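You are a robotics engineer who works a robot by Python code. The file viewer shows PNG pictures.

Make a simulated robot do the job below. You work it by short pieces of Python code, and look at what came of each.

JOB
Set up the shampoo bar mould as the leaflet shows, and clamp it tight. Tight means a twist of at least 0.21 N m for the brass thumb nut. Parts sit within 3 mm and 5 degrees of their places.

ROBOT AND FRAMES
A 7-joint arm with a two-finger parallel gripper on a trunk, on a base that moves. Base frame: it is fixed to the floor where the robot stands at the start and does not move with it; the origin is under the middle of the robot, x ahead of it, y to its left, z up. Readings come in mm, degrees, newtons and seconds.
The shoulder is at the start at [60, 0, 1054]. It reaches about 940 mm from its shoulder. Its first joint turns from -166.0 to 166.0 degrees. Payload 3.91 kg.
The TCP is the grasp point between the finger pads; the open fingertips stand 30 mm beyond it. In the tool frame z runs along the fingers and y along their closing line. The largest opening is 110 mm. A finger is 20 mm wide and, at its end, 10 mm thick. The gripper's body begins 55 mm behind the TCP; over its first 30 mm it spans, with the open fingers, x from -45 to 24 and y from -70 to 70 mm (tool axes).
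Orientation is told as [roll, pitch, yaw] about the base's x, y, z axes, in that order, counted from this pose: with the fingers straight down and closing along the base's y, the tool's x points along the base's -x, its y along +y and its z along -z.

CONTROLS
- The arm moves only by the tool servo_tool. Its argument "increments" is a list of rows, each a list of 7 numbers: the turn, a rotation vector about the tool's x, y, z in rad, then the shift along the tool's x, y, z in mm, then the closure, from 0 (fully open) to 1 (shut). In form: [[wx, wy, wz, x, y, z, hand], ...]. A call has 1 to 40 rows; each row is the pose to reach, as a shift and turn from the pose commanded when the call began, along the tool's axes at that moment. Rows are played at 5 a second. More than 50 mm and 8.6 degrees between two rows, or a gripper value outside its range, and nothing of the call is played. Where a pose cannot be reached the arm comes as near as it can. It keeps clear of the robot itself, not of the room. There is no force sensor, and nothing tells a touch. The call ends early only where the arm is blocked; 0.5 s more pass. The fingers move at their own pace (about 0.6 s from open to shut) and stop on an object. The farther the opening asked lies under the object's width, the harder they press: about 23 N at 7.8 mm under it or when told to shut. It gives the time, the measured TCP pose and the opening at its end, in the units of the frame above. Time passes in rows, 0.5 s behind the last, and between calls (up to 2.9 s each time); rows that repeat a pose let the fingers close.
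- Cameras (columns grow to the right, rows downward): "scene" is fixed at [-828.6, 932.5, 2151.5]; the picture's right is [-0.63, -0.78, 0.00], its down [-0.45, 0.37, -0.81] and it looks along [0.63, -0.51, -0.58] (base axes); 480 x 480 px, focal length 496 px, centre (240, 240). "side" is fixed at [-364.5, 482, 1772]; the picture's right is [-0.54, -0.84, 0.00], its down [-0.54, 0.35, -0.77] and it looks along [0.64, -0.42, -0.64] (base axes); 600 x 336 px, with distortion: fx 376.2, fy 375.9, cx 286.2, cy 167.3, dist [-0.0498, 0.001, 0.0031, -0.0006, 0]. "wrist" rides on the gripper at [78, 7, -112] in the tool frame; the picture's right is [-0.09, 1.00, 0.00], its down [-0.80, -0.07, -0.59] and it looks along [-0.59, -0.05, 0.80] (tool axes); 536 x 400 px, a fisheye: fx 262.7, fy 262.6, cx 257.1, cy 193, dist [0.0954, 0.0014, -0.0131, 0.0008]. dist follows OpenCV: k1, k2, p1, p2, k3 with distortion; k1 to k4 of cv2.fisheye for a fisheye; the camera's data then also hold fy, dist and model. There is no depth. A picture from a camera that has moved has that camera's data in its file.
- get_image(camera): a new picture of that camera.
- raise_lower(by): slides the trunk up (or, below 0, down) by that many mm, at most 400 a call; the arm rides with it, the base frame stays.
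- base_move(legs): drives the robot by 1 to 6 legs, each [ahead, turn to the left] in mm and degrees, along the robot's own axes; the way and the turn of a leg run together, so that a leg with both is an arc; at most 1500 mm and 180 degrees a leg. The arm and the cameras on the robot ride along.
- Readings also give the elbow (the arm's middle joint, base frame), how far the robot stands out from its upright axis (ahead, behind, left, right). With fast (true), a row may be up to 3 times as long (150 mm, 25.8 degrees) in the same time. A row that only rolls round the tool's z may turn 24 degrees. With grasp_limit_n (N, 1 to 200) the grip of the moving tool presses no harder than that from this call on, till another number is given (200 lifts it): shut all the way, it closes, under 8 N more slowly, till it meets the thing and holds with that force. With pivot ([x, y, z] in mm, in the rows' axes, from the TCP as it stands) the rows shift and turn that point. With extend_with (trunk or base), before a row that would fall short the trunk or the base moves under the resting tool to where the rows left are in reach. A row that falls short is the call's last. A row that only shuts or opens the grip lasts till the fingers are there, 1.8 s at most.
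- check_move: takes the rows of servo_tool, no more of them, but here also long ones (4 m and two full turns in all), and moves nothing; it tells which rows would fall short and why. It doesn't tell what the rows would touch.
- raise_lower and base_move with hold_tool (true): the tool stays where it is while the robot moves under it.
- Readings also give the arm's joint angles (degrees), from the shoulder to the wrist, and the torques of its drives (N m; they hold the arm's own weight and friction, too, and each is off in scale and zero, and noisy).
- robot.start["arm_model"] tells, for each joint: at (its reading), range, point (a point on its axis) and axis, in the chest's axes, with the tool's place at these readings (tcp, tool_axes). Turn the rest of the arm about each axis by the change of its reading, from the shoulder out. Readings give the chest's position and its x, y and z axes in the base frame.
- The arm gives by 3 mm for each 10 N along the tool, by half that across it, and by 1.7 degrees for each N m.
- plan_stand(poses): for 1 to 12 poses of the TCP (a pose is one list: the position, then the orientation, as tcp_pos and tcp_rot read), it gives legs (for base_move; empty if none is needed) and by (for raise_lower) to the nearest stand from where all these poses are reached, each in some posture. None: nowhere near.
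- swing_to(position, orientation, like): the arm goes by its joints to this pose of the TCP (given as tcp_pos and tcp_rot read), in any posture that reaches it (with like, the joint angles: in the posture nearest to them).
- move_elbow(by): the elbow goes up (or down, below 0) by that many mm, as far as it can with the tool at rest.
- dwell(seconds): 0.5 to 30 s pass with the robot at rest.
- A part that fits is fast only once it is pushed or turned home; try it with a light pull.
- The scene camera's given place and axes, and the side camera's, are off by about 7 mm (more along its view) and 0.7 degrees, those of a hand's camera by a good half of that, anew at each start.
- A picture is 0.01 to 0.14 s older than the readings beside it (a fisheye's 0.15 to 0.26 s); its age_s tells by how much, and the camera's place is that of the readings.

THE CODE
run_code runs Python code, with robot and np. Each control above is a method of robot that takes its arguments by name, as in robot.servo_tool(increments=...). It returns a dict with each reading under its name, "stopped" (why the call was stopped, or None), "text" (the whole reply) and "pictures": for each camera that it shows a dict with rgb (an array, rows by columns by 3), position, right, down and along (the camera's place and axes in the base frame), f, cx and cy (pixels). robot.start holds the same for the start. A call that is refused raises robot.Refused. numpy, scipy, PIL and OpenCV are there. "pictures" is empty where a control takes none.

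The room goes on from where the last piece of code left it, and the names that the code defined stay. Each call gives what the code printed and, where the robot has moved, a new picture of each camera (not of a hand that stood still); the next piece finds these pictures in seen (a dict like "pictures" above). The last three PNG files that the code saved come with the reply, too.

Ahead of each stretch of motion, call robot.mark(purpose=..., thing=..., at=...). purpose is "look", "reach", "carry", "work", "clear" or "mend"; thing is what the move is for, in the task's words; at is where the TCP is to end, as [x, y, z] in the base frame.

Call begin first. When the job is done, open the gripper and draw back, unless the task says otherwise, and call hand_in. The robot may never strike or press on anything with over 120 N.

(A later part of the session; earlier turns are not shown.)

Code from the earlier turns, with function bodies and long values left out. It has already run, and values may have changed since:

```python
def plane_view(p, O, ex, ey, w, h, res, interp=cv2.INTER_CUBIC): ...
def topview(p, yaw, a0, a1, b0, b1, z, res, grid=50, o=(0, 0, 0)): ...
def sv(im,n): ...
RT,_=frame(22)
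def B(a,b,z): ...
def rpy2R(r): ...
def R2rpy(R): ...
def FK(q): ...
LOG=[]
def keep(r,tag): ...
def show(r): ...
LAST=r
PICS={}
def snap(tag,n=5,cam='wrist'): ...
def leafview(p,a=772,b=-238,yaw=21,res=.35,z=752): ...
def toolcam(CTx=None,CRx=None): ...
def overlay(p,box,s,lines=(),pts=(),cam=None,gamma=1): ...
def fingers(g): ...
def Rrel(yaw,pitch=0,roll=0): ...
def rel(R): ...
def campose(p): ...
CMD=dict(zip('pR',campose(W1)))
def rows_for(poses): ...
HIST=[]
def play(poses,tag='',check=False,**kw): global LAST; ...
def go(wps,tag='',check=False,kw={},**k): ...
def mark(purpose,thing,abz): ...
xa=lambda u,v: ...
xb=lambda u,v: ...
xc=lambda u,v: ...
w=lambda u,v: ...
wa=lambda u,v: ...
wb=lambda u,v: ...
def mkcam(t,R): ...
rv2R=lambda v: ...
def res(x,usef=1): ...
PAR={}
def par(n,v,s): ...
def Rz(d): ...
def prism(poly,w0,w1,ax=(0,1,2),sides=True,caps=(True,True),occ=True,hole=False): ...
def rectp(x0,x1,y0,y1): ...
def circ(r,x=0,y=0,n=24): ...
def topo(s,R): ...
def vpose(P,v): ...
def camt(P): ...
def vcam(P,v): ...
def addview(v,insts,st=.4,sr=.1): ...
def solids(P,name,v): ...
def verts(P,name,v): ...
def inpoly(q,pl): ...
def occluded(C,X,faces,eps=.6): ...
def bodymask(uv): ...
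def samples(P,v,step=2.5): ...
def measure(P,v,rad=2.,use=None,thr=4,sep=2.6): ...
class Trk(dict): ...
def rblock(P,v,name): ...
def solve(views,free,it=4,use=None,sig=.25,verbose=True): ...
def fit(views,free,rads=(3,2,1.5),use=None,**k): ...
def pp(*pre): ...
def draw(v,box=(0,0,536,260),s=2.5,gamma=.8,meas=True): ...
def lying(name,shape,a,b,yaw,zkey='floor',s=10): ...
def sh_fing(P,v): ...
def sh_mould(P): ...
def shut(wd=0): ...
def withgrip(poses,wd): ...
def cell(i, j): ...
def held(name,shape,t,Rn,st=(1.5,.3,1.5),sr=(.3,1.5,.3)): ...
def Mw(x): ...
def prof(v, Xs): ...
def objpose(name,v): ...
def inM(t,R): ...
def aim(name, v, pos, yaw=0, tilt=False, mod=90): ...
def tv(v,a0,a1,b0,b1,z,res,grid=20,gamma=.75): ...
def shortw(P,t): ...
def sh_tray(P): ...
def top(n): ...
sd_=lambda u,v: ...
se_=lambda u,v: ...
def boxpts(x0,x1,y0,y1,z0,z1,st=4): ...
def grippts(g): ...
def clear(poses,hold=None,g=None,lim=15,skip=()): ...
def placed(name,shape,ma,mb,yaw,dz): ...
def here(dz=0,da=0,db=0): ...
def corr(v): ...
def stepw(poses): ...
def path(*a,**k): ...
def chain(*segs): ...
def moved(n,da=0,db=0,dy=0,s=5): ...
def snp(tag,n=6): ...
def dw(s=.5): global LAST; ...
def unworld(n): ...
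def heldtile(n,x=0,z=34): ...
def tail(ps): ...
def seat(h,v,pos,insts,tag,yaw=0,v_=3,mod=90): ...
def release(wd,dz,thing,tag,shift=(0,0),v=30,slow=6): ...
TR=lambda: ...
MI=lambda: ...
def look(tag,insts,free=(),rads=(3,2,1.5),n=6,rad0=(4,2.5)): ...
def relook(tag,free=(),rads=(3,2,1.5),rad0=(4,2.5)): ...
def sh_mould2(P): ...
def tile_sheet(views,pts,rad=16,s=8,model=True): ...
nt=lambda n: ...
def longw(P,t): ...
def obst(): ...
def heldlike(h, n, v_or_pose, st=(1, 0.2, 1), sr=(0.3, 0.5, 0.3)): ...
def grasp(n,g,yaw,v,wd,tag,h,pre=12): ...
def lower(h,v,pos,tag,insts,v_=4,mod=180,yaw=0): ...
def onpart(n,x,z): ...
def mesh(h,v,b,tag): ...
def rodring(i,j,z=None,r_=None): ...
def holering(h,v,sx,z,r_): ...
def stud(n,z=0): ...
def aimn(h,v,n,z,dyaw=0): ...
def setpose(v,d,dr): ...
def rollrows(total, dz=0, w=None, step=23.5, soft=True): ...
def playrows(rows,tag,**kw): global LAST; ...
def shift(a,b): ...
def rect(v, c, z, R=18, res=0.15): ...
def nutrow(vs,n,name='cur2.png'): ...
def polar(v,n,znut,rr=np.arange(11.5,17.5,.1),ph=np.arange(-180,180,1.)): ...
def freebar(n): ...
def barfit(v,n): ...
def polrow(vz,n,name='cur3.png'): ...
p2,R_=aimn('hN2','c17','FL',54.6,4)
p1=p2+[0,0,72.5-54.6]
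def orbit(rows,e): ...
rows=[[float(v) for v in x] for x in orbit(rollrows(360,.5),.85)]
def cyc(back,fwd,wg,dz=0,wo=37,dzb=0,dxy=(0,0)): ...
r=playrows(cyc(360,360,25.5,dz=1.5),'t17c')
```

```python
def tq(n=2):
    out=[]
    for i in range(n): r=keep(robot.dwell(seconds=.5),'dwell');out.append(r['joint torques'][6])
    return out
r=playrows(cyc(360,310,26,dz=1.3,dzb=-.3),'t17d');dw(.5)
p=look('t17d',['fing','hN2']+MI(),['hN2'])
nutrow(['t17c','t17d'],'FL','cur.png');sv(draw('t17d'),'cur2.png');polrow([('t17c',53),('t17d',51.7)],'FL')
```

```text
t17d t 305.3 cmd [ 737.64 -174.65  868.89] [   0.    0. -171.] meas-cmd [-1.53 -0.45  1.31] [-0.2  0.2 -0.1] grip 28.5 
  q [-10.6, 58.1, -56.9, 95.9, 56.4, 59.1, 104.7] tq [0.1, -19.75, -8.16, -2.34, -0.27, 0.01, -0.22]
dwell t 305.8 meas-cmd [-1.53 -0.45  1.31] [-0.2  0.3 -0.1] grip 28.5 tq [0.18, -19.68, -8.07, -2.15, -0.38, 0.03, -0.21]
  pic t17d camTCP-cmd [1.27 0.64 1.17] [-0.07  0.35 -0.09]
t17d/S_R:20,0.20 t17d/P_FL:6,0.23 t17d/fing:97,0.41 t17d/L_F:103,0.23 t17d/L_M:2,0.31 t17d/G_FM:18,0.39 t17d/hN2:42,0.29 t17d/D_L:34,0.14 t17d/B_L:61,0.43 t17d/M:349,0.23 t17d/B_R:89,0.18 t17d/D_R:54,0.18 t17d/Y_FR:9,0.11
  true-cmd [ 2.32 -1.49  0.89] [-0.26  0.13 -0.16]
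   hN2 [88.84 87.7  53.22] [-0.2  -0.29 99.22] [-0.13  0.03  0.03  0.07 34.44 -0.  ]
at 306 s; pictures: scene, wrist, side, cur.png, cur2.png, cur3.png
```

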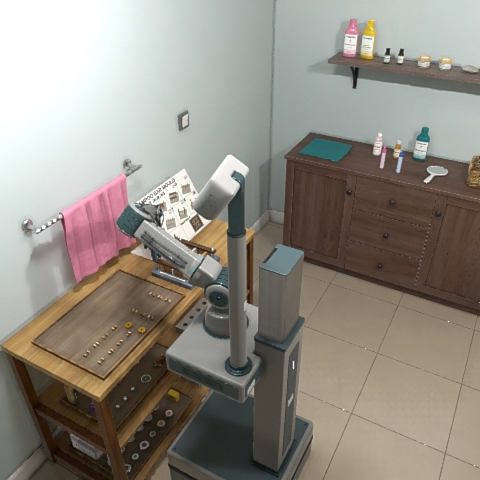

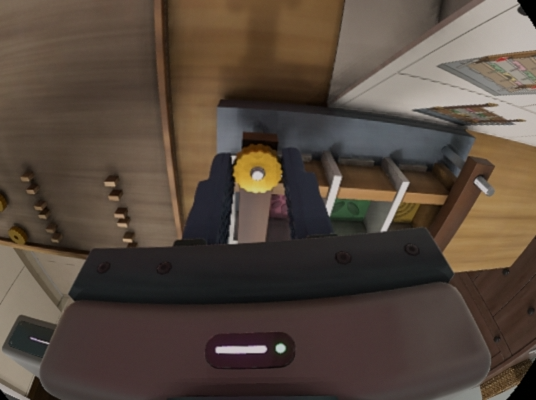

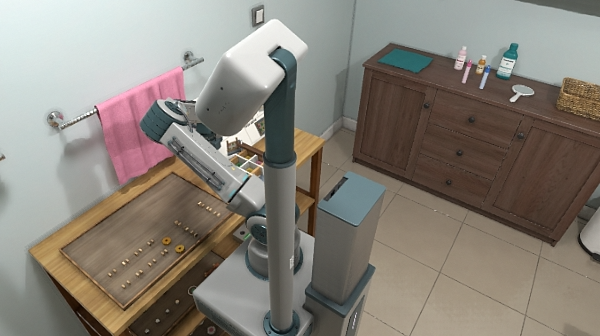

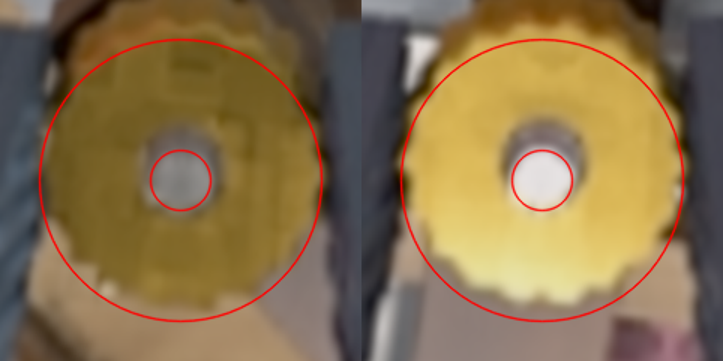

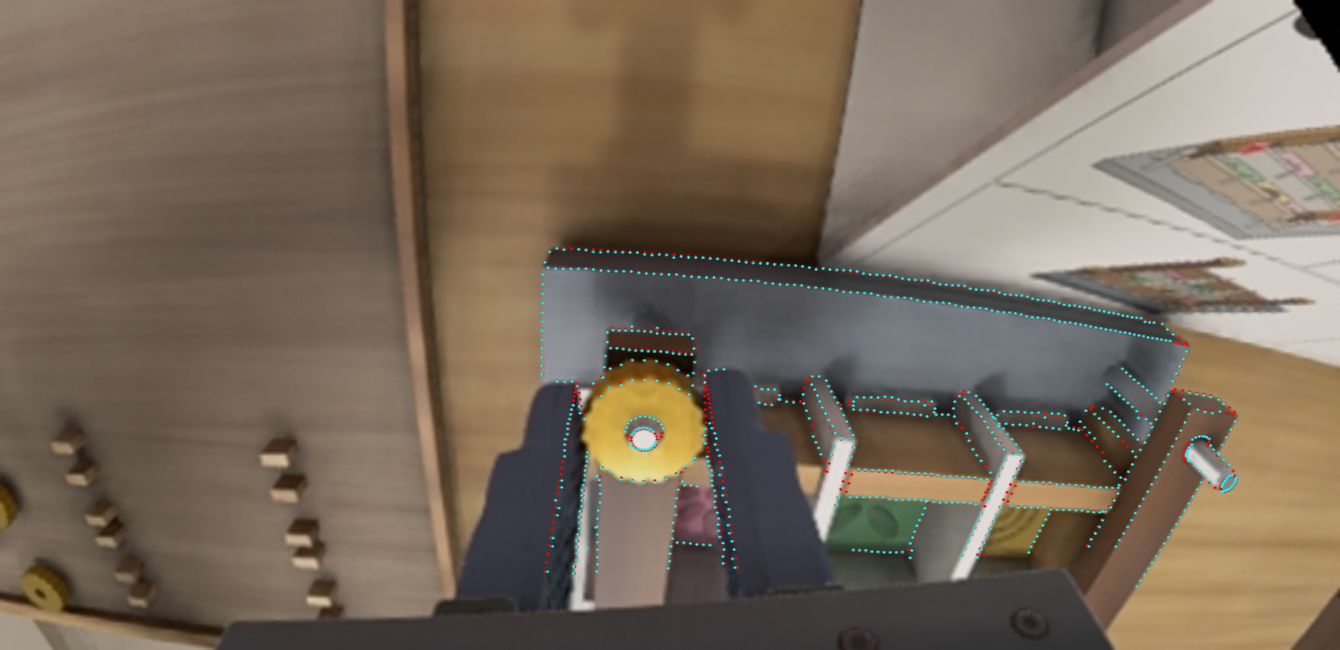

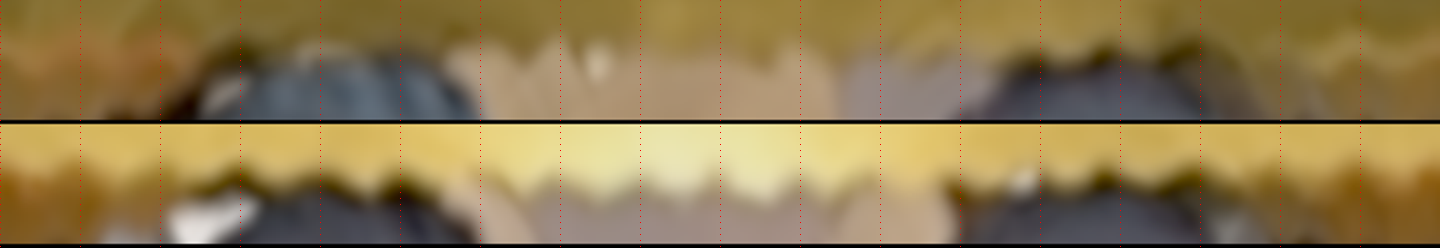

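```python
r=playrows(rollrows(52,.1),'t17e');dw(.5)
p=look('t17e',['fing','hN2']+MI(),['hN2'])
nutrow(['t17c','t17d','t17e'],'FL','cur.png');polrow([('t17c',53),('t17d',52),('t17e',51.8)],'FL')
```

```text
t17e t 306.9 cmd [ 737.64 -174.65  868.79] [  0.   0. 137.] meas-cmd [-1.65 -0.73  1.31] [ 0.   0.  -0.3] grip 28.5 
  q [-14.0, 63.3, -64.4, 95.7, 63.1, 64.6, 153.5] tq [-0.88, -20.74, -8.84, -3.14, 0.03, 0.12, -0.19]
dwell t 307.4 meas-cmd [-1.61 -0.64  1.31] [ 0.  -0.1 -0.2] grip 28.5 tq [-0.85, -21.46, -8.25, -3.49, 0.16, 0.01, -0.36]
  pic t17e camTCP-cmd [ 1.51 -0.18  0.5 ] [ 0.1   0.09 -0.14]
t17e/P_NR:22,0.26 t17e/S_R:8,0.15 t17e/L_N:103,0.06 t17e/S_L:9,0.24 t17e/fing:100,0.27 t17e/L_F:187,0.21 t17e/L_M:148,0.20 t17e/G_FM:47,0.72 t17e/G_NL:23,0.26 t17e/hN2:41,0.53 t17e/D_L:116,0.26 t17e/B_L:62,0.40 t17e/M:256,0.21 t17e/B_R:132,0.13 t17e/Y_FR:31,0.12 t17e/D_R:140,0.17 t17e/P_FL:24,0.22 t17e/Y_NM:30,0.58
  true-cmd [ 1.87 -2.13  0.83] [-0.06  0.04 -0.31]
   hN2 [88.4  87.1  52.86] [-0.04 -0.03 47.07] [-0.18 -0.03 -0.04  0.   34.64 -0.  ]
at 307 s; pictures: scene, wrist, side, cur.png, cur3.png
```

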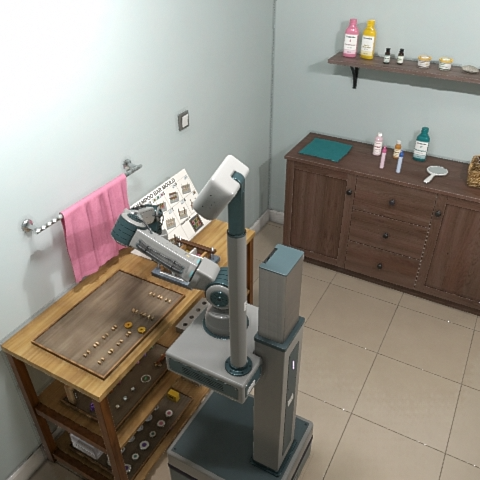

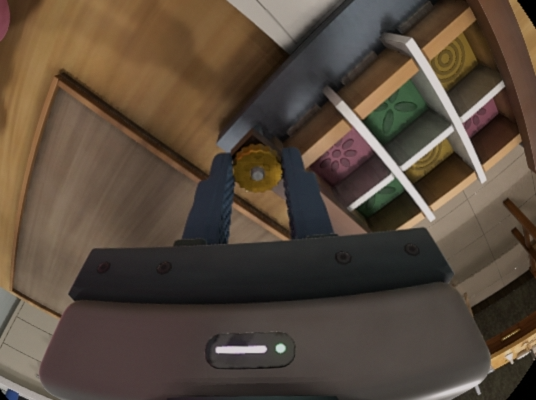

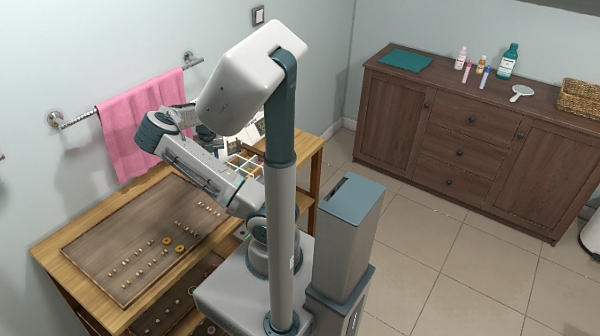

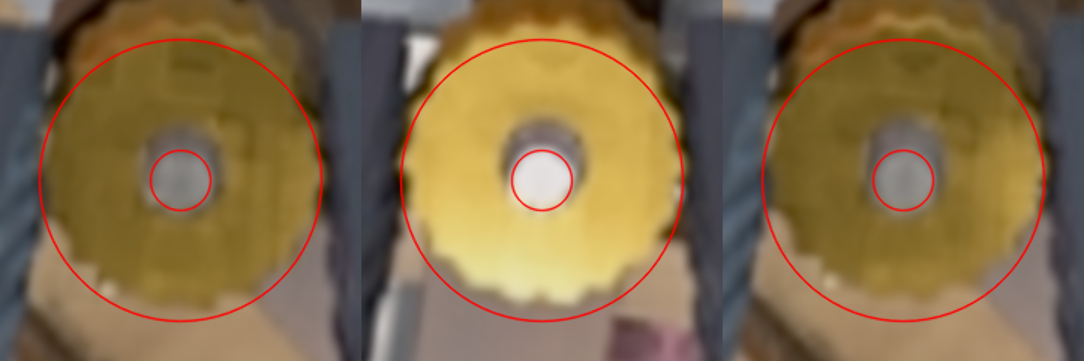

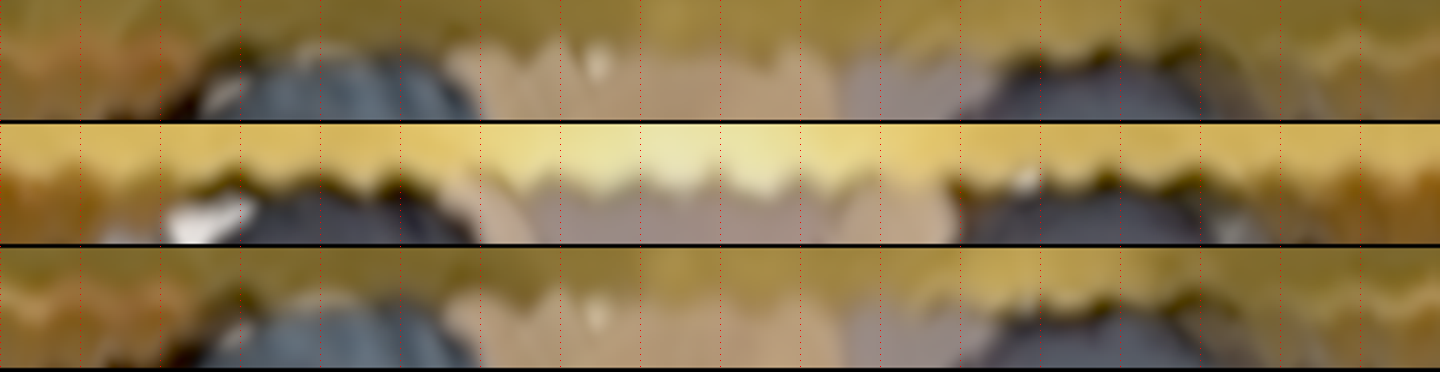

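```python
r=playrows(cyc(260,90,25.5,dz=.2,dzb=-.3),'t17f');dw(.5)
p=look('t17f',['fing','hN2']+MI(),['hN2'])
nutrow(['t17e','t17f'],'FL','cur.png');polrow([('t17e',51.8),('t17f',51.5)],'FL');sv(draw('t17f'),'cur2.png')
```

```text
t17f t 312.3 cmd [ 737.64 -174.65  868.89] [  0.   0. -53.] meas-cmd [-1.89 -0.53  0.91] [0.  0.  0.3] grip 29.3 
  q [2.6, 47.5, -34.0, 95.8, 34.1, 47.4, 0.7] tq [-1.08, -20.87, -5.53, -5.67, 0.14, 0.17, -0.11]
dwell t 312.8 meas-cmd [-1.79 -0.56  0.91] [-0.1 -0.1  0.1] grip 29.3 tq [-1.35, -21.7, -5.34, -5.51, -0.01, 0.23, -0.09]
  pic t17f camTCP-cmd [ 0.43  0.45 -0.1 ] [0.11 0.17 0.3 ]
t17f/P_FL:39,0.54 t17f/L_F:64,0.27 t17f/P_NR:17,0.16 t17f/S_R:9,0.27 t17f/fing:109,0.42 t17f/G_FM:36,0.42 t17f/B_R:110,0.31 t17f/L_N:135,0.14 t17f/S_L:63,0.72 t17f/L_M:116,0.15 t17f/hN2:42,0.52 t17f/N_NL:16,0.76 t17f/M:422,0.17 t17f/Y_NM:22,0.15 t17f/G_NL:26,0.81 t17f/D_L:131,0.18 t17f/B_L:272,0.31 t17f/D_R:111,0.19 t17f/Y_FR:14,0.10
  true-cmd [ 0.86 -1.08  0.58] [0.07 0.04 0.19]
   hN2 [87.64 87.84 52.03] [   0.09    0.04 -142.43] [-0.24  0.02  0.02 -0.12 35.32  0.  ]
at 313 s; pictures: scene, wrist, side, cur.png, cur3.png, cur2.png
```

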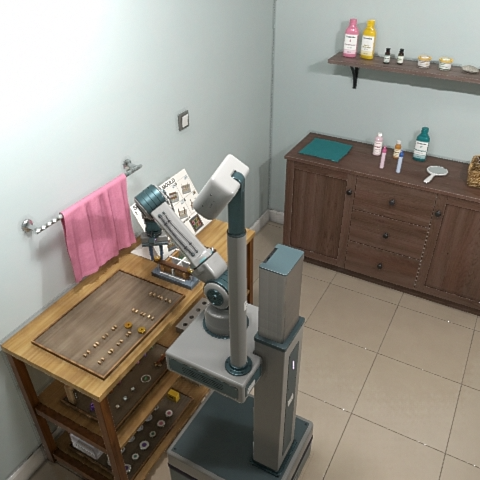

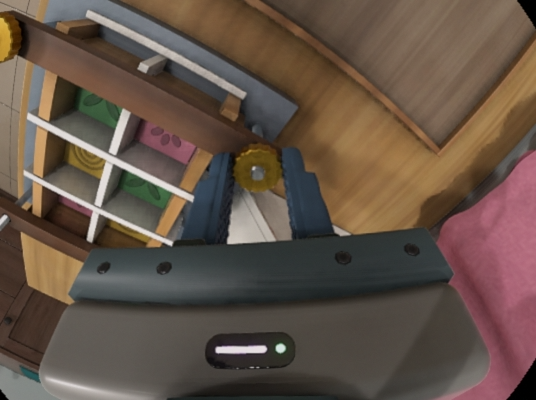

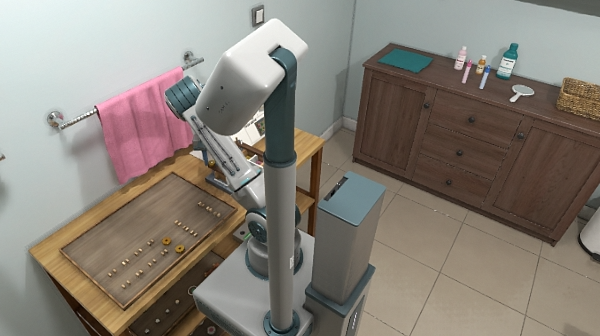

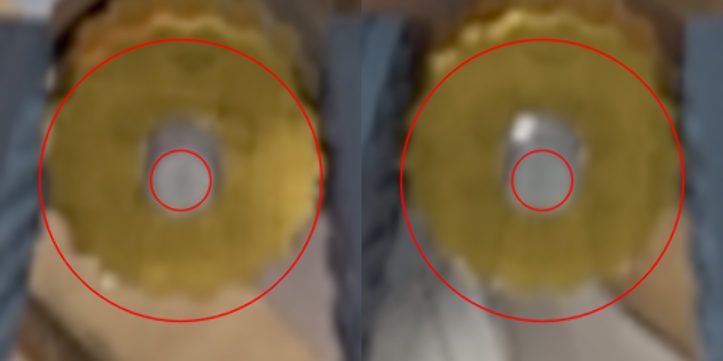

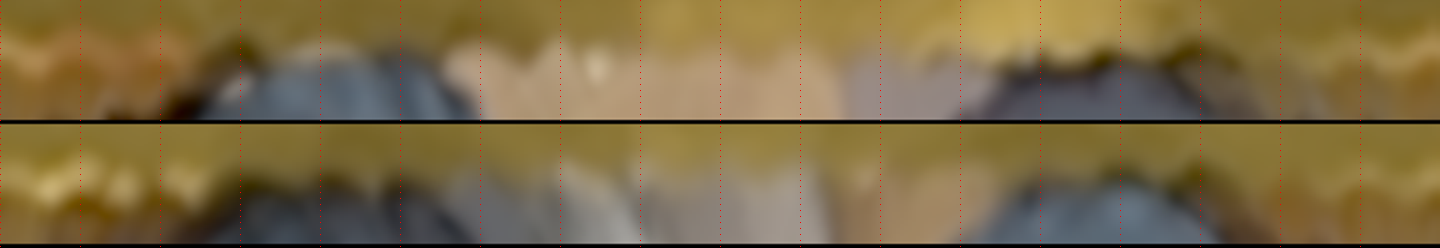

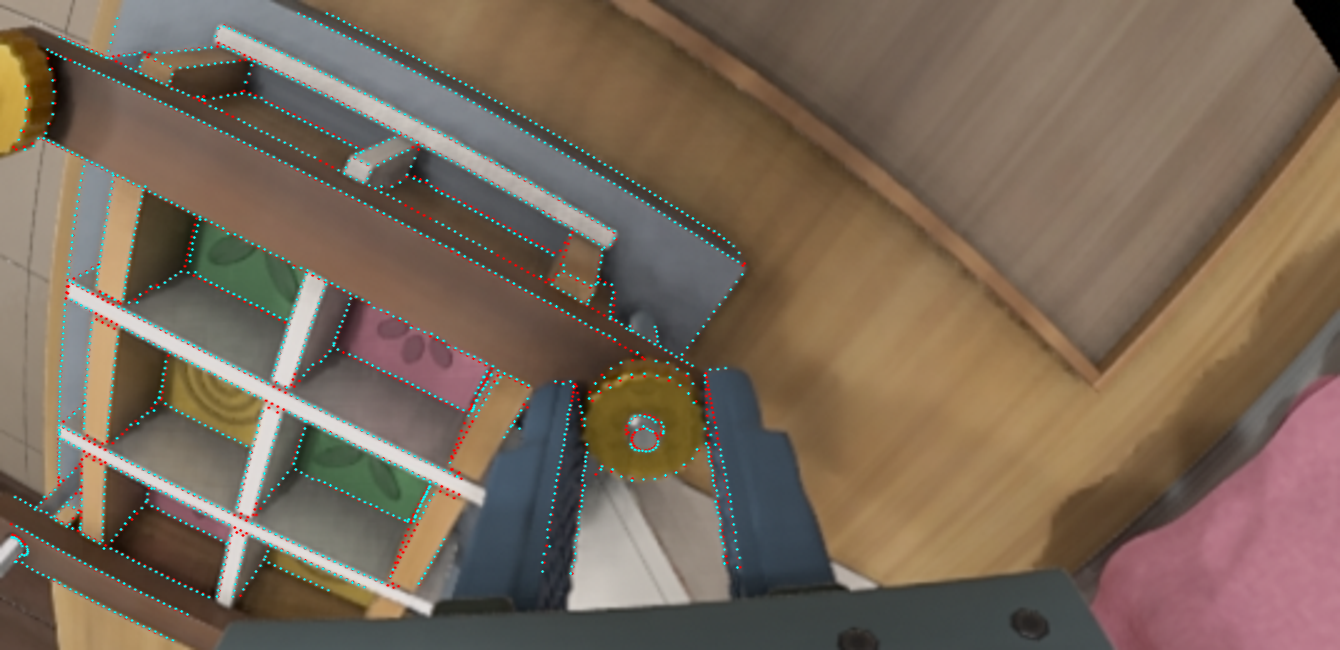

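```python
r=robot.get_image(camera='side');print(r.keys());print(r['text'])
A=np.array([(h[6][6],h[7][6]) for h in HIST[:-1]]);print(len(A),A[:,1].mean(),A[:,1].std())
D=[(t,r['joint angles'][6],r['joint torques'][6]) for t,r in LOG if 'joint torques' in r]
print([(t,q,x) for t,q,x in D[-45:]])
for lo,hi in((-180,-100),(-100,-20),(-20,60),(60,180)):
    x=[d[2] for d in D[:-2] if lo<d[1]<=hi];print(lo,hi,len(x),np.mean(x),np.std(x))
```

```text
dict_keys(['stopped', 'text', 'taken', 'pictures'])
taken
113 -0.24132743362831865 0.05091211279938127
[('c15', -45.9, -0.22), ('dwell', -45.9, -0.3), ('c15b', -46.3, -0.27), ('c15c', -47.2, -0.23), ('r15', -44.9, -0.19), ('dwell', -44.9, -0.21), ('h16', -46.5, -0.26), ('dwell', -46.6, -0.23), ('g16', -46.7, -0.28), ('c16', -145.7, -0.32), ('s16', -157.0, -0.17), ('s16b', -156.7, -0.24), ('s16c', -156.6, -0.19), ('s16d', -156.2, -0.31), ('s16e', -156.2, -0.27), ('t16a', 91.3, -0.18), ('t16b', 132.7, -0.17), ('t16c', 133.0, -0.27), ('dwell', 133.1, -0.28), ('t16d', 12.4, -0.21), ('dwell', 12.5, -0.24), ('t16e', 70.1, -0.28), ('dwell', 70.3, -0.25), ('t16f', 132.9, -0.28), ('dwell', 132.9, -0.19), ('t16g', 10.7, -0.24), ('dwell', 10.7, -0.31), ('t16h', -134.7, -0.22), ('dwell', -134.7, -0.21), ('r16', -135.0, -0.26), ('h17', -50.7, -0.27), ('g17', -50.2, -0.28), ('c17', -150.7, -0.16), ('s17', -153.9, -0.24), ('t17a', 151.5, -0.23), ('dwell', 151.6, -0.27), ('t17b', 151.4, -0.27), ('t17c', 151.6, -0.2), ('dwell', 151.6, -0.3), ('t17d', 104.7, -0.22), ('dwell', 104.7, -0.21), ('t17e', 153.5, -0.19), ('dwell', 153.5, -0.36), ('t17f', 0.7, -0.11), ('dwell', 0.8, -0.09)]
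-180 -100 11 -0.23545454545454544 0.049975200461399104
-100 -20 60 -0.239 0.04213866000084325
-20 60 72 -0.25013888888888886 0.05020770900180446
60 180 19 -0.2457894736842106 0.0489162323153932
at 313 s; pictures: none, as the robot has not moved
```

```python
T0=-.243
def tighten(deg,tag,w=0,n=2,step=10):
    rows=([[0,0,0,0,0,0,1-w/110]] if abs(CMD['w']-w)>1 else [])+rollrows(deg,deg/360*1.25,w,step=step)
    r=playrows([[float(v) for v in x] for x in rows],tag);T_=[r['joint torques'][6]-T0]
    for i in range(n): dw(.5);T_.append(LAST['joint torques'][6]-T0)
    print('twist',np.round(T_,2),'mean',round(np.mean(T_),3));return np.mean(T_)
tighten(25,'t17g',n=1)
p=look('t17g',['fing','hN2']+MI(),['hN2'])
polrow([('t17f',51.5),('t17g',51.5)],'FL');sv(draw('t17g'),'cur2.png')
```

```text
t17g t 314.5 cmd [ 737.64 -174.65  868.81] [  0.   0. -78.] meas-cmd [-1.79 -0.56  0.99] [0.  0.  0.1] grip 29.0 
  q [-0.6, 49.3, -39.1, 95.8, 39.1, 49.4, 22.4] tq [-1.05, -21.37, -5.49, -4.99, 0.37, 0.18, -0.15]
dwell t 315.0 meas-cmd [-1.79 -0.56  0.99] [0.1 0.  0. ] grip 28.9 tq [-0.85, -21.79, -5.27, -4.67, 0.19, 0.1, -0.12]
twist [0.09 0.12] mean 0.108
  pic t17g camTCP-cmd [-0.24  0.8   0.92] [-0.06  0.16  0.1 ]
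t17g/L_N:100,0.12 t17g/S_L:56,0.62 t17g/fing:107,0.41 t17g/L_F:21,0.41 t17g/L_M:74,0.11 t17g/G_FM:10,0.24 t17g/G_NL:19,0.67 t17g/hN2:40,0.48 t17g/D_L:91,0.20 t17g/B_L:250,0.44 t17g/M:425,0.17 t17g/N_NL:39,0.53 t17g/D_R:8,0.15 t17g/P_FL:19,0.44 t17g/Y_NM:16,0.19
  true-cmd [ 0.98 -0.98  1.11] [0.23 0.08 0.01]
   hN2 [87.72 87.88 52.29] [  -0.31    0.25 -167.61] [-0.28 -0.03 -0.04  0.23 35.5   0.  ]
at 315 s; pictures: scene, wrist, side, cur3.png, cur2.png
```

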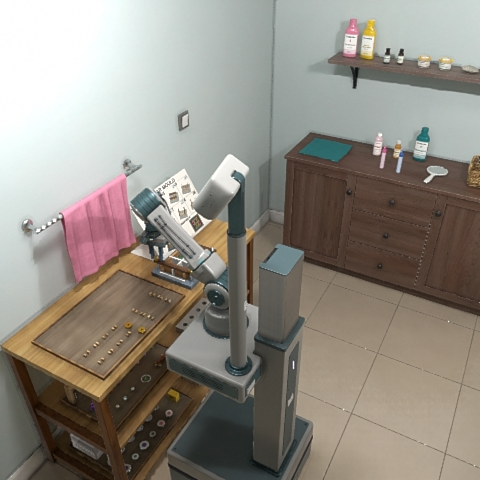

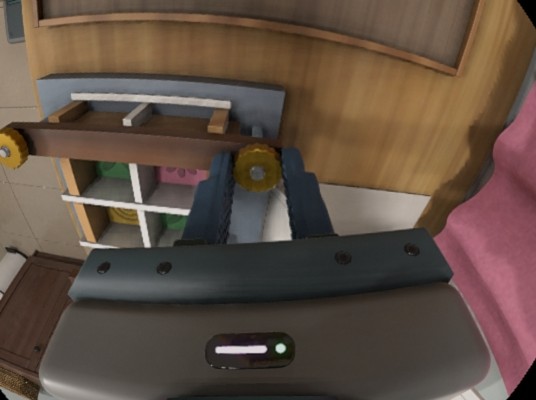

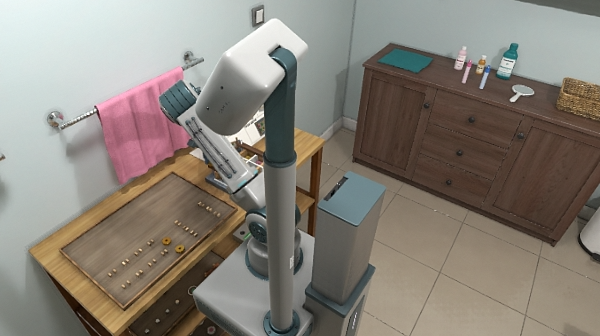

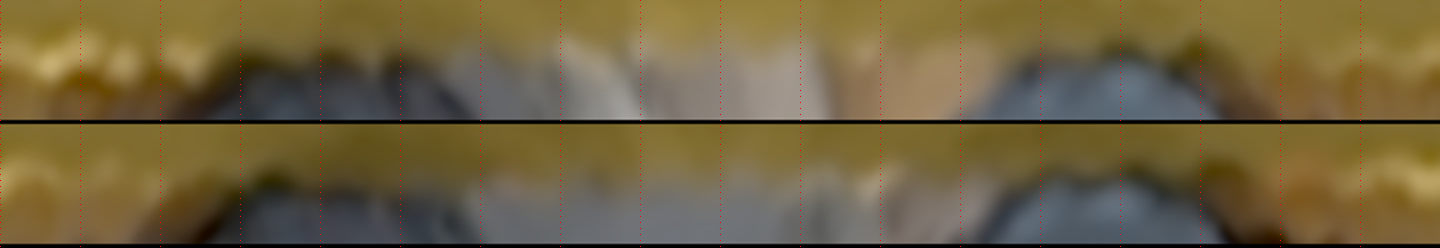

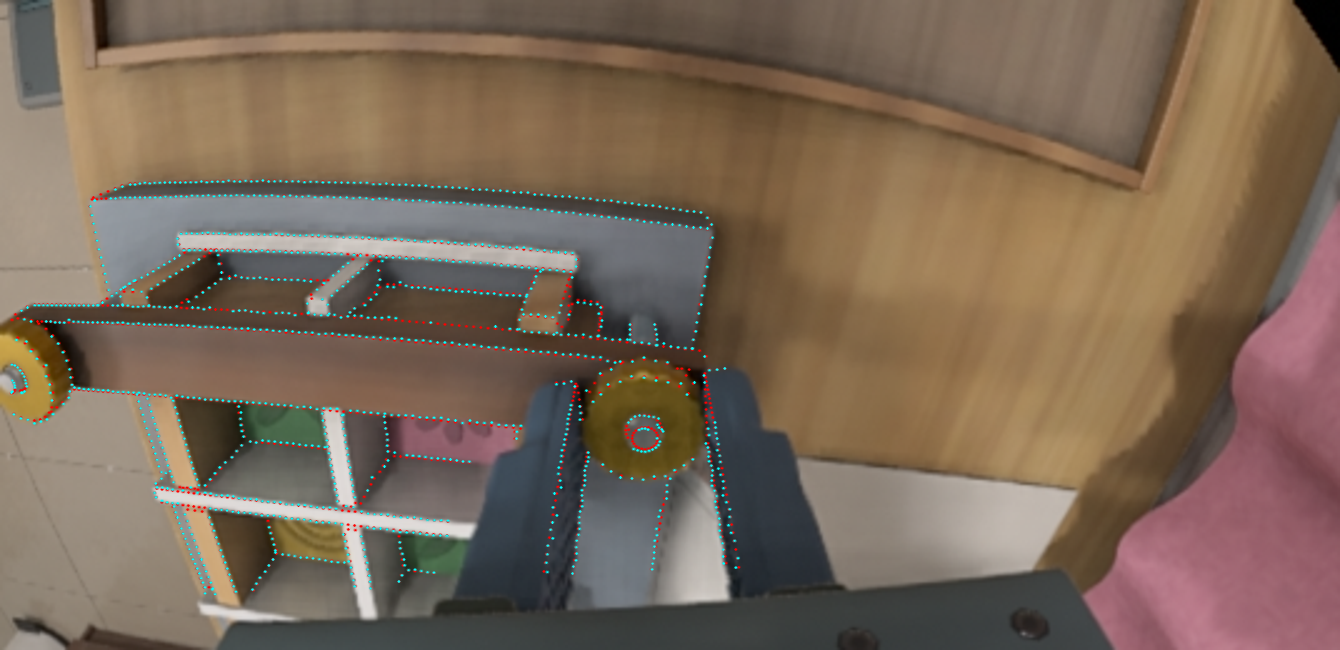

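```python
from scipy.ndimage import gaussian_filter1d
def phase(v,n,z,N=18,show=False):
    rr=np.arange(13.2,15.3,.1);ph=np.arange(-180,180,1.)
    o=polar(v,n,z,rr,ph);o=np.clip(o,1,None);f=((o[...,1]-o[...,2])/o.sum(-1)).mean(0)
    f=f-gaussian_filter1d(f,7,mode='wrap');out=[]
    for lo,hi in((-125,-45),(-45,45),(45,125),(-125,125)):
        w=((ph>=lo)&(ph<=hi))*np.sin(np.pi*(ph-lo)/(hi-lo)).clip(0)**.5
        c=(f*w*np.exp(1j*np.radians(ph)*N)).sum()/w.sum();out.append((round(float(np.degrees(np.angle(c))/N%20),1),round(float(abs(c))*1000)))
    t,R=vpose(PAR,v);yw=rel(RT@R)[2]
    print(v,'tool phase',out,'world',round((out[-1][0]+yw)%20,1),'grip',PICS[v]['grip']);return out[-1][0]
for v,z in [('s16e',57.2),('t16a',55.5),('t16b',54.3),('t16c',53),('t16d',52.3),('t16e',52.1),('t16f',51.8),('t16g',51.1),('t16h',51.8)]: phase(v,'NL',z)
for v,z in [('s17',57.2),('t17a',55.8),('t17c',53.2),('t17d',52.2),('t17e',51.9),('t17f',51.6),('t17g',51.6)]: phase(v,'FL',z)
```

```text
s16e tool phase [(18.6, 9), (4.6, 7), (11.6, 6), (3.7, 2)] world 14.7 grip 28.3
t16a tool phase [(18.6, 12), (3.9, 5), (14.6, 11), (18.6, 3)] world 15.5 grip 28.3
t16b tool phase [(9.3, 9), (10.2, 8), (15.4, 7), (10.8, 7)] world 2.5 grip 29.1
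t16c tool phase [(9.5, 7), (10.5, 7), (15.0, 8), (11.3, 6)] world 2.4 grip 29.1
t16d tool phase [(16.9, 12), (0.1, 11), (4.3, 9), (19.8, 8)] world 10.3 grip 29.3
t16e tool phase [(16.7, 11), (1.6, 5), (8.2, 7), (1.0, 3)] world 1.9 grip 29.3
t16f tool phase [(18.7, 8), (2.7, 4), (7.9, 5), (2.3, 3)] world 13.3 grip 29.3
t16g tool phase [(10.5, 8), (13.0, 8), (18.2, 11), (13.5, 6)] world 4.3 grip 29.9
t16h tool phase [(10.7, 9), (10.8, 4), (16.5, 11), (12.9, 5)] world 14.1 grip 29.9
s17 tool phase [(2.3, 1), (12.2, 7), (14.4, 8), (13.0, 5)] world 12.1 grip 28.7
t17a tool phase [(4.4, 4), (10.5, 9), (13.1, 11), (11.0, 7)] world 10.0 grip 28.5
t17c tool phase [(8.3, 5), (8.5, 8), (14.5, 12), (10.0, 6)] world 8.8 grip 28.6
t17d tool phase [(1.4, 11), (3.6, 0), (19.7, 3), (2.0, 4)] world 10.8 grip 28.5
t17e tool phase [(9.0, 6), (8.4, 7), (12.7, 9), (9.5, 7)] world 6.2 grip 28.5
t17f tool phase [(3.6, 5), (10.0, 10), (14.8, 7), (10.2, 5)] world 17.4 grip 29.3
t17g tool phase [(14.6, 8), (15.0, 10), (15.9, 6), (15.0, 9)] world 17.0 grip 28.9
at 315 s; pictures: none, as the robot has not moved
```

```python
def creep(deg,tag,prof=(.55,.9,1)):
    rows=[[0.,0.,float(np.radians(deg*x)),0.,0.,0.,float(1-CMD['w']/110)] for x in prof]
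    r=playrows(rows,tag);tw=r['joint torques'][6]-T0;print('   twist %.2f'%tw);return tw
for k in range(3):
    tw=creep(4,'t17h%d'%k)
    p=look('t17h%d'%k,['fing','hN2']+MI(),['hN2'],n=4);phase('t17h%d'%k,'FL',51.6)
    if tw>.32: break
```

```text
t17h0 t 315.8 cmd [ 737.64 -174.65  868.81] [  0.   0. -82.] meas-cmd [-1.79 -0.56  0.89] [0.  0.  0.4] grip 28.8 
  q [-1.1, 49.6, -39.8, 95.8, 39.7, 49.7, 25.7] tq [-0.69, -20.77, -5.65, -4.89, 0.27, 0.13, -0.15]
   twist 0.09
  pic t17h0 camTCP-cmd [-0.76  0.33  0.47] [-0.03  0.2   0.48]
t17h0/L_N:80,0.11 t17h0/S_L:54,0.61 t17h0/fing:107,0.36 t17h0/L_F:23,0.44 t17h0/L_M:72,0.12 t17h0/G_FM:8,0.11 t17h0/G_NL:17,0.57 t17h0/hN2:37,0.37 t17h0/D_L:86,0.21 t17h0/B_L:250,0.37 t17h0/M:416,0.16 t17h0/N_NL:47,0.50 t17h0/D_R:4,0.20 t17h0/P_FL:17,0.44 t17h0/Y_NM:17,0.34
  true-cmd [ 1.01 -1.09  1.23] [0.26 0.16 1.1 ]
   hN2 [87.91 87.58 51.87] [  -0.22    0.19 -170.52] [-0.54  0.06  0.07  0.06 36.05 -0.  ]
t17h0 tool phase [(17.5, 9), (18.3, 12), (19.0, 6), (18.1, 11)] world 17.2 grip 28.8
t17h1 t 316.5 cmd [ 737.64 -174.65  868.81] [  0.   0. -86.] meas-cmd [-1.81 -0.88  0.89] [0.  0.  0.2] grip 28.5 
  q [-1.6, 49.9, -40.6, 95.7, 40.5, 50.1, 29.3] tq [-0.91, -20.82, -6.36, -5.13, 0.21, 0.18, -0.25]
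   twist -0.01
  pic t17h1 camTCP-cmd [0.04 0.07 1.16] [-0.    0.13  0.2 ]
t17h1/L_N:61,0.12 t17h1/S_L:50,0.56 t17h1/fing:102,0.44 t17h1/L_F:23,0.23 t17h1/L_M:69,0.14 t17h1/G_FM:3,0.77 t17h1/G_NL:17,0.46 t17h1/hN2:38,0.51 t17h1/D_L:83,0.31 t17h1/B_L:235,0.43 t17h1/M:400,0.18 t17h1/N_NL:53,0.58 t17h1/D_R:1,0.74 t17h1/P_FL:13,0.38 t17h1/Y_NM:16,0.16
  true-cmd [ 1.19 -1.27  1.18] [0.2  0.12 0.57]
   hN2 [87.89 87.82 51.99] [  -0.23    0.17 -175.05] [-0.06  0.03 -0.01  0.11 35.87 -0.  ]
t17h1 tool phase [(1.2, 11), (2.7, 14), (7.5, 8), (2.9, 11)] world 17.5 grip 28.5
t17h2 t 317.3 cmd [ 737.64 -174.65  868.81] [  0.   0. -90.] meas-cmd [-1.72 -0.92  0.89] [-0.2  0.   0.7] grip 28.7 
  q [-2.0, 50.2, -41.3, 95.7, 41.2, 50.4, 32.4] tq [-1.0, -20.86, -6.1, -4.42, 0.28, 0.24, -0.03]
   twist 0.21
  pic t17h2 camTCP-cmd [-0.76  0.79  1.34] [-0.1   0.15  0.77]
t17h2/L_N:65,0.16 t17h2/S_L:48,0.47 t17h2/fing:101,0.58 t17h2/L_F:29,0.37 t17h2/L_M:65,0.17 t17h2/G_NL:16,0.75 t17h2/hN2:38,0.41 t17h2/D_L:78,0.26 t17h2/B_L:238,0.58 t17h2/M:410,0.17 t17h2/N_NL:56,0.31 t17h2/P_FL:8,0.86 t17h2/Y_NM:4,0.69
  true-cmd [ 1.22 -1.45  0.91] [0.09 0.09 1.14]
   hN2 [87.99 87.95 51.96] [  -0.07   -0.02 -178.48] [ 0.27  0.11  0.13 -0.02 35.63 -0.  ]
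t17h2 tool phase [(3.2, 10), (5.6, 12), (9.4, 7), (5.8, 9)] world 16.9 grip 28.7
at 317 s; pictures: scene, wrist, side
```

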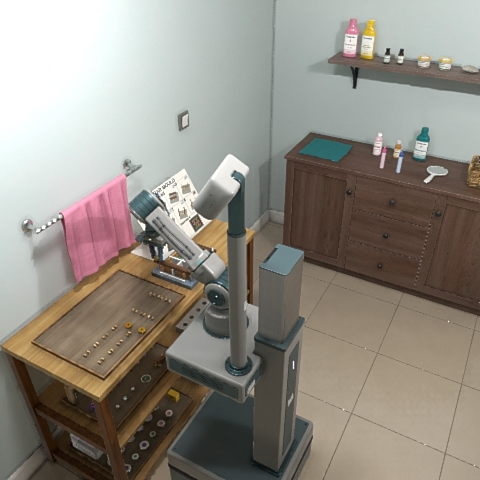

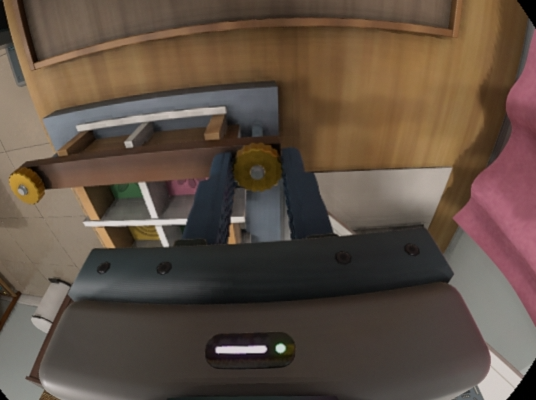

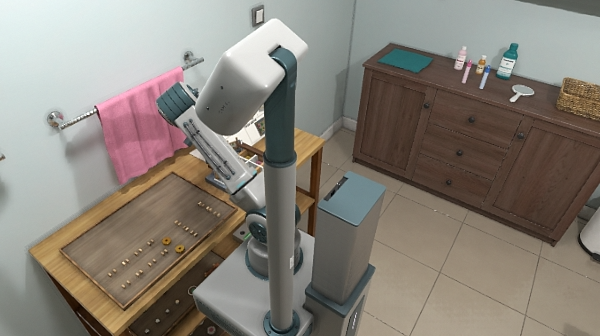

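```python
for k in range(3,6):
    tw=creep(3,'t17h%d'%k,prof=(.7,1))
    p=look('t17h%d'%k,['fing','hN2']+MI(),['hN2'],n=4);phase('t17h%d'%k,'FL',51.6)
    if tw>.36: break
```

```text
t17h3 t 318.0 cmd [ 737.64 -174.65  868.81] [  0.   0. -93.] meas-cmd [-1.78 -0.79  0.89] [-0.1  0.   0.6] grip 28.6 
  q [-2.4, 50.5, -41.9, 95.7, 41.7, 50.6, 35.1] tq [-1.44, -21.11, -6.13, -4.58, 0.35, 0.21, 0.0]
   twist 0.24
  pic t17h3 camTCP-cmd [-1.12 -0.54  1.88] [-0.07  0.19  0.6 ]
t17h3/L_N:65,0.20 t17h3/S_L:51,0.46 t17h3/fing:97,0.43 t17h3/L_F:35,0.38 t17h3/L_M:60,0.16 t17h3/G_NL:15,0.55 t17h3/hN2:37,0.54 t17h3/D_L:83,0.30 t17h3/B_L:225,0.32 t17h3/M:385,0.15 t17h3/N_NL:56,0.49 t17h3/P_FL:7,0.22 t17h3/Y_NM:2,0.25
  true-cmd [ 1.07 -1.53  1.13] [0.17 0.3  1.  ]
   hN2 [87.89 87.89 52.6 ] [ -0.43   0.08 178.38] [ 0.18  0.09  0.1   0.13 35.21 -0.  ]
t17h3 tool phase [(4.7, 9), (6.2, 11), (9.6, 9), (6.7, 9)] world 14.7 grip 28.6
t17h4 t 318.7 cmd [ 737.64 -174.65  868.81] [  0.   0. -96.] meas-cmd [-1.78 -0.79  0.89] [-0.1  0.1  0.5] grip 28.6 
  q [-2.7, 50.7, -42.5, 95.7, 42.3, 50.9, 37.9] tq [-1.06, -21.42, -6.49, -5.05, 0.33, 0.17, 0.01]
   twist 0.25
  pic t17h4 camTCP-cmd [-0.92  0.17  1.38] [-0.03  0.04  0.49]
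t17h4/L_N:62,0.16 t17h4/S_L:50,0.39 t17h4/fing:97,0.51 t17h4/L_F:38,0.27 t17h4/L_M:59,0.12 t17h4/G_NL:16,0.60 t17h4/hN2:36,0.46 t17h4/D_L:59,0.32 t17h4/B_L:213,0.31 t17h4/M:370,0.13 t17h4/N_NL:55,0.43 t17h4/P_FL:8,0.29
  true-cmd [ 1.01 -1.65  1.03] [0.17 0.37 0.91]
   hN2 [87.75 87.7  52.61] [ -0.73   0.12 175.28] [ 0.08  0.05  0.02  0.37 35.1  -0.  ]
t17h4 tool phase [(6.1, 8), (6.5, 11), (10.1, 10), (7.4, 9)] world 12.3 grip 28.6
t17h5 t 319.4 cmd [ 737.64 -174.65  868.81] [  0.   0. -99.] meas-cmd [-1.78 -0.79  0.89] [-0.1  0.   0.7] grip 28.6 
  q [-3.0, 50.9, -43.0, 95.7, 42.8, 51.2, 40.3] tq [-1.25, -21.23, -6.28, -5.19, 0.33, 0.15, 0.09]
   twist 0.33
  pic t17h5 camTCP-cmd [-0.72  0.41  1.05] [-0.15  0.07  0.77]
t17h5/L_N:60,0.17 t17h5/S_L:52,0.39 t17h5/fing:97,0.50 t17h5/L_F:39,0.30 t17h5/L_M:55,0.17 t17h5/G_NL:16,0.70 t17h5/hN2:40,0.58 t17h5/D_L:30,0.46 t17h5/B_L:209,0.67 t17h5/M:369,0.14 t17h5/N_NL:58,0.39 t17h5/P_FL:1,0.09
  true-cmd [ 1.19 -1.5   0.62] [0.02 0.17 1.22]
   hN2 [87.83 87.77 52.16] [ -0.49  -0.02 172.6 ] [ 0.11  0.05 -0.    0.31 35.15 -0.  ]
t17h5 tool phase [(5.3, 9), (7.5, 12), (11.3, 13), (8.0, 11)] world 10.2 grip 28.6
at 319 s; pictures: scene, wrist, side
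```

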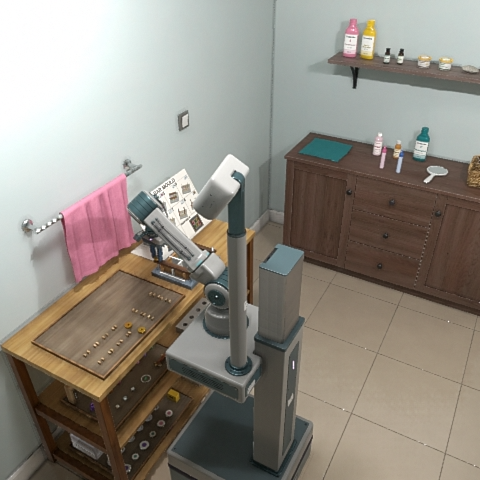

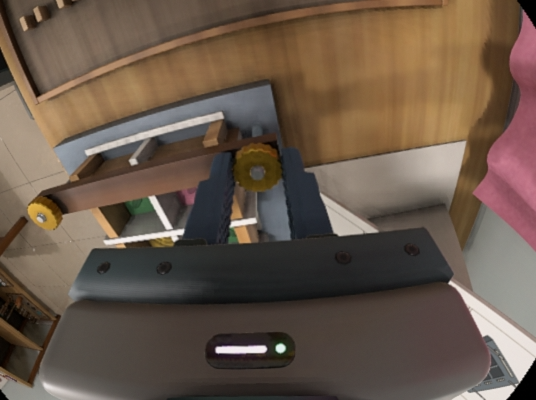

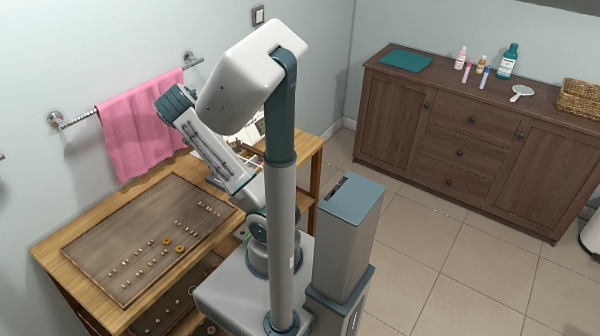

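```python
tw=creep(4,'t17i',prof=(.7,1));dw(.5);print(LAST['joint torques'][6]-T0)
p=look('t17i',['fing','hN2']+MI(),['hN2'],n=6);phase('t17i','FL',51.6)
sv(draw('t17i'),'cur2.png');barfit('t17i','B_L')
```

```text
t17i t 320.0 cmd [ 737.64 -174.65  868.81] [   0.    0. -103.] meas-cmd [-1.81 -0.88  0.89] [-0.1  0.1  0.5] grip 28.5 
  q [-4.1, 51.7, -44.8, 95.7, 44.5, 52.1, 43.3] tq [-0.7, -21.03, -7.14, -4.71, 0.39, 0.09, 0.06]
   twist 0.30
dwell t 320.5 meas-cmd [-1.81 -0.88  0.89] [-0.1  0.1  0.3] grip 28.5 tq [-0.23, -21.11, -6.4, -4.85, 0.23, 0.34, 0.02]
0.263
  pic t17i camTCP-cmd [ 0.49  0.52 -0.19] [-0.08  0.24  0.42]
t17i/L_N:47,0.13 t17i/S_L:49,0.38 t17i/fing:95,0.42 t17i/L_F:44,0.18 t17i/L_M:45,0.11 t17i/G_NL:15,0.72 t17i/hN2:36,0.48 t17i/D_L:20,0.28 t17i/B_L:203,0.43 t17i/M:341,0.13 t17i/N_NL:57,0.41 t17i/P_FL:2,0.19
  true-cmd [ 1.13 -1.73  0.8 ] [0.05 0.37 0.35]
   hN2 [87.95 87.45 51.83] [ -0.73  -0.11 167.73] [-0.07  0.15  0.16  0.36 35.65 -0.  ]
t17i tool phase [(6.9, 8), (8.4, 11), (10.3, 11), (8.7, 11)] world 6.1 grip 28.5
t17i/L_N:48,0.12 t17i/S_L:47,0.35 t17i/fing:95,0.42 t17i/L_F:46,0.19 t17i/L_M:48,0.10 t17i/G_NL:16,0.67 t17i/hN2:39,0.52 t17i/D_L:17,0.23 t17i/B_L:192,0.12 t17i/M:347,0.12 t17i/N_NL:55,0.35 t17i/P_FL:2,0.18
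t17i B_L near [-87.9   87.35  51.4 ] far [88.1  87.63 51.47] rol -0.43
at 320 s; pictures: scene, wrist, side, cur2.png
```

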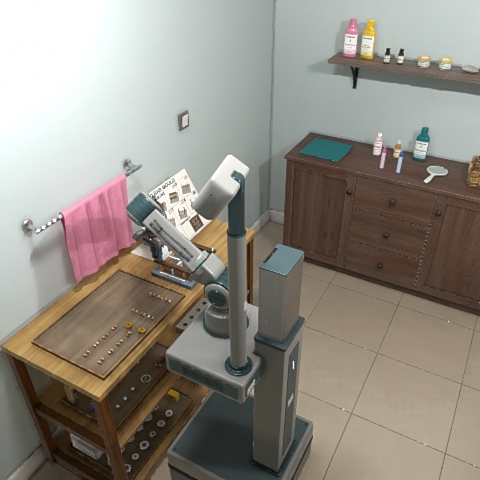

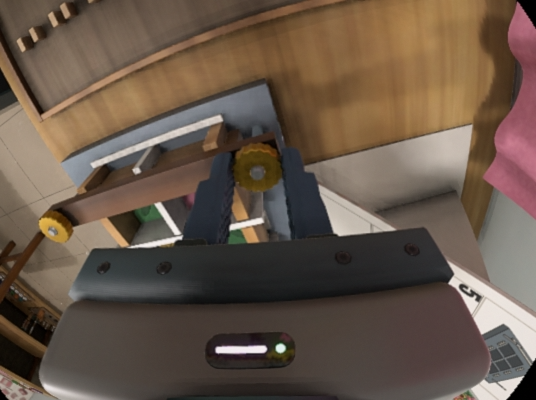

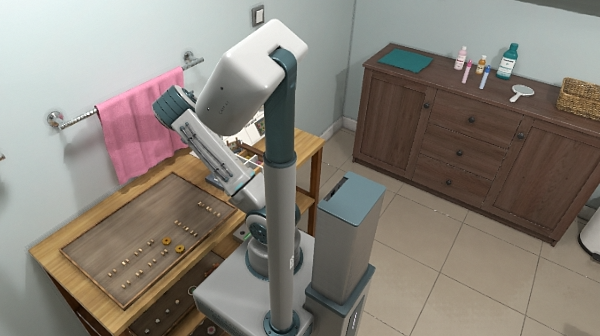

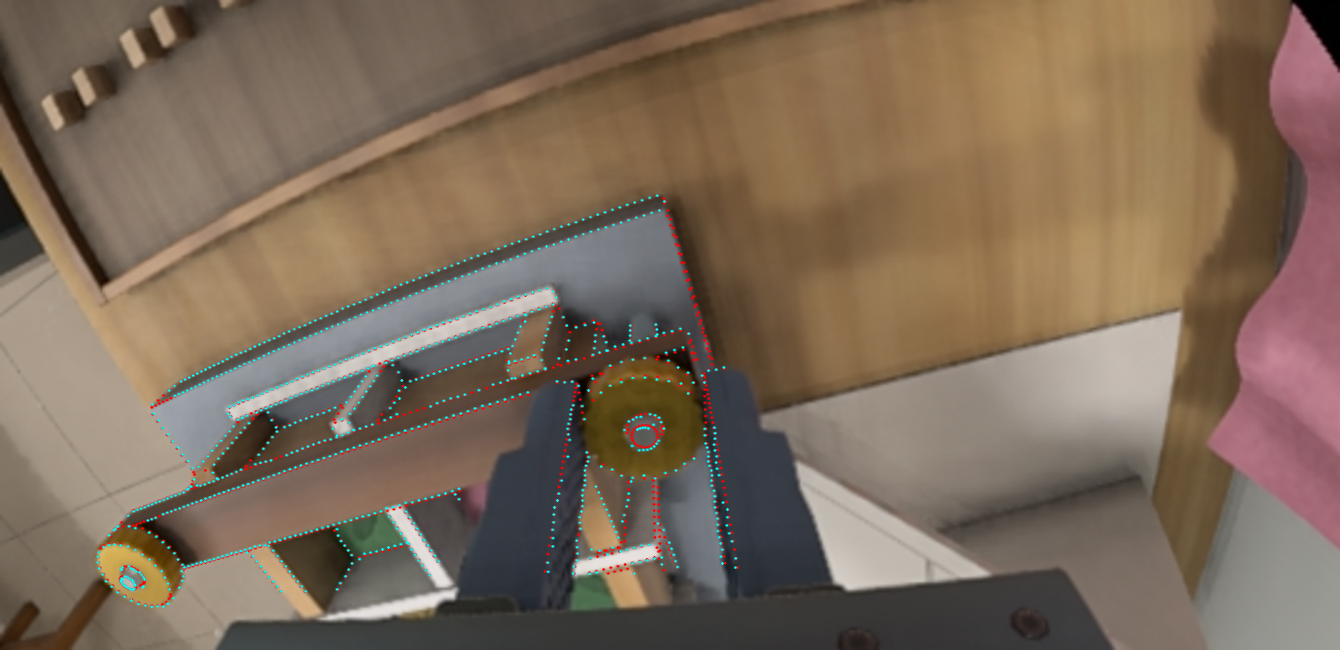

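```python
tw=creep(10,'t17j',prof=(.35,.7,.92,1));dw(.5);print(LAST['joint torques'][6]-T0)
p=look('t17j',['fing','hN2']+MI(),['hN2'],n=6);phase('t17j','FL',51.6)
```

```text
t17j t 321.4 cmd [ 737.64 -174.65  868.81] [   0.    0. -113.] meas-cmd [-1.81 -0.88  0.89] [0.  0.1 0.7] grip 29.3 
  q [-5.0, 52.5, -46.5, 95.7, 46.2, 53.1, 52.0] tq [-0.78, -21.06, -6.94, -4.5, 0.37, 0.19, -0.01]
   twist 0.23
dwell t 321.9 meas-cmd [-1.78 -0.79  0.89] [-0.2  0.1  0.6] grip 29.2 tq [-0.85, -21.46, -7.01, -4.97, 0.09, 0.45, 0.08]
0.323
  pic t17j camTCP-cmd [-1.16 -0.66  0.32] [-0.15  0.24  0.59]
t17j/L_N:24,0.06 t17j/S_L:42,0.30 t17j/fing:97,0.45 t17j/L_F:54,0.17 t17j/L_M:31,0.15 t17j/G_NL:8,0.21 t17j/hN2:37,0.45 t17j/D_L:21,0.22 t17j/B_L:158,0.40 t17j/M:295,0.12 t17j/N_NL:17,0.54 t17j/P_FL:1,0.39
  true-cmd [ 1.34 -1.82  0.95] [-0.09  0.49  0.56]
   hN2 [88.08 87.7  52.36] [ -0.59  -0.12 157.94] [ 0.17  0.03  0.01  0.1  35.28 -0.  ]
t17j tool phase [(18.9, 2), (14.5, 9), (13.8, 13), (14.5, 8)] world 2.1 grip 29.2
at 322 s; pictures: scene, wrist, side
```

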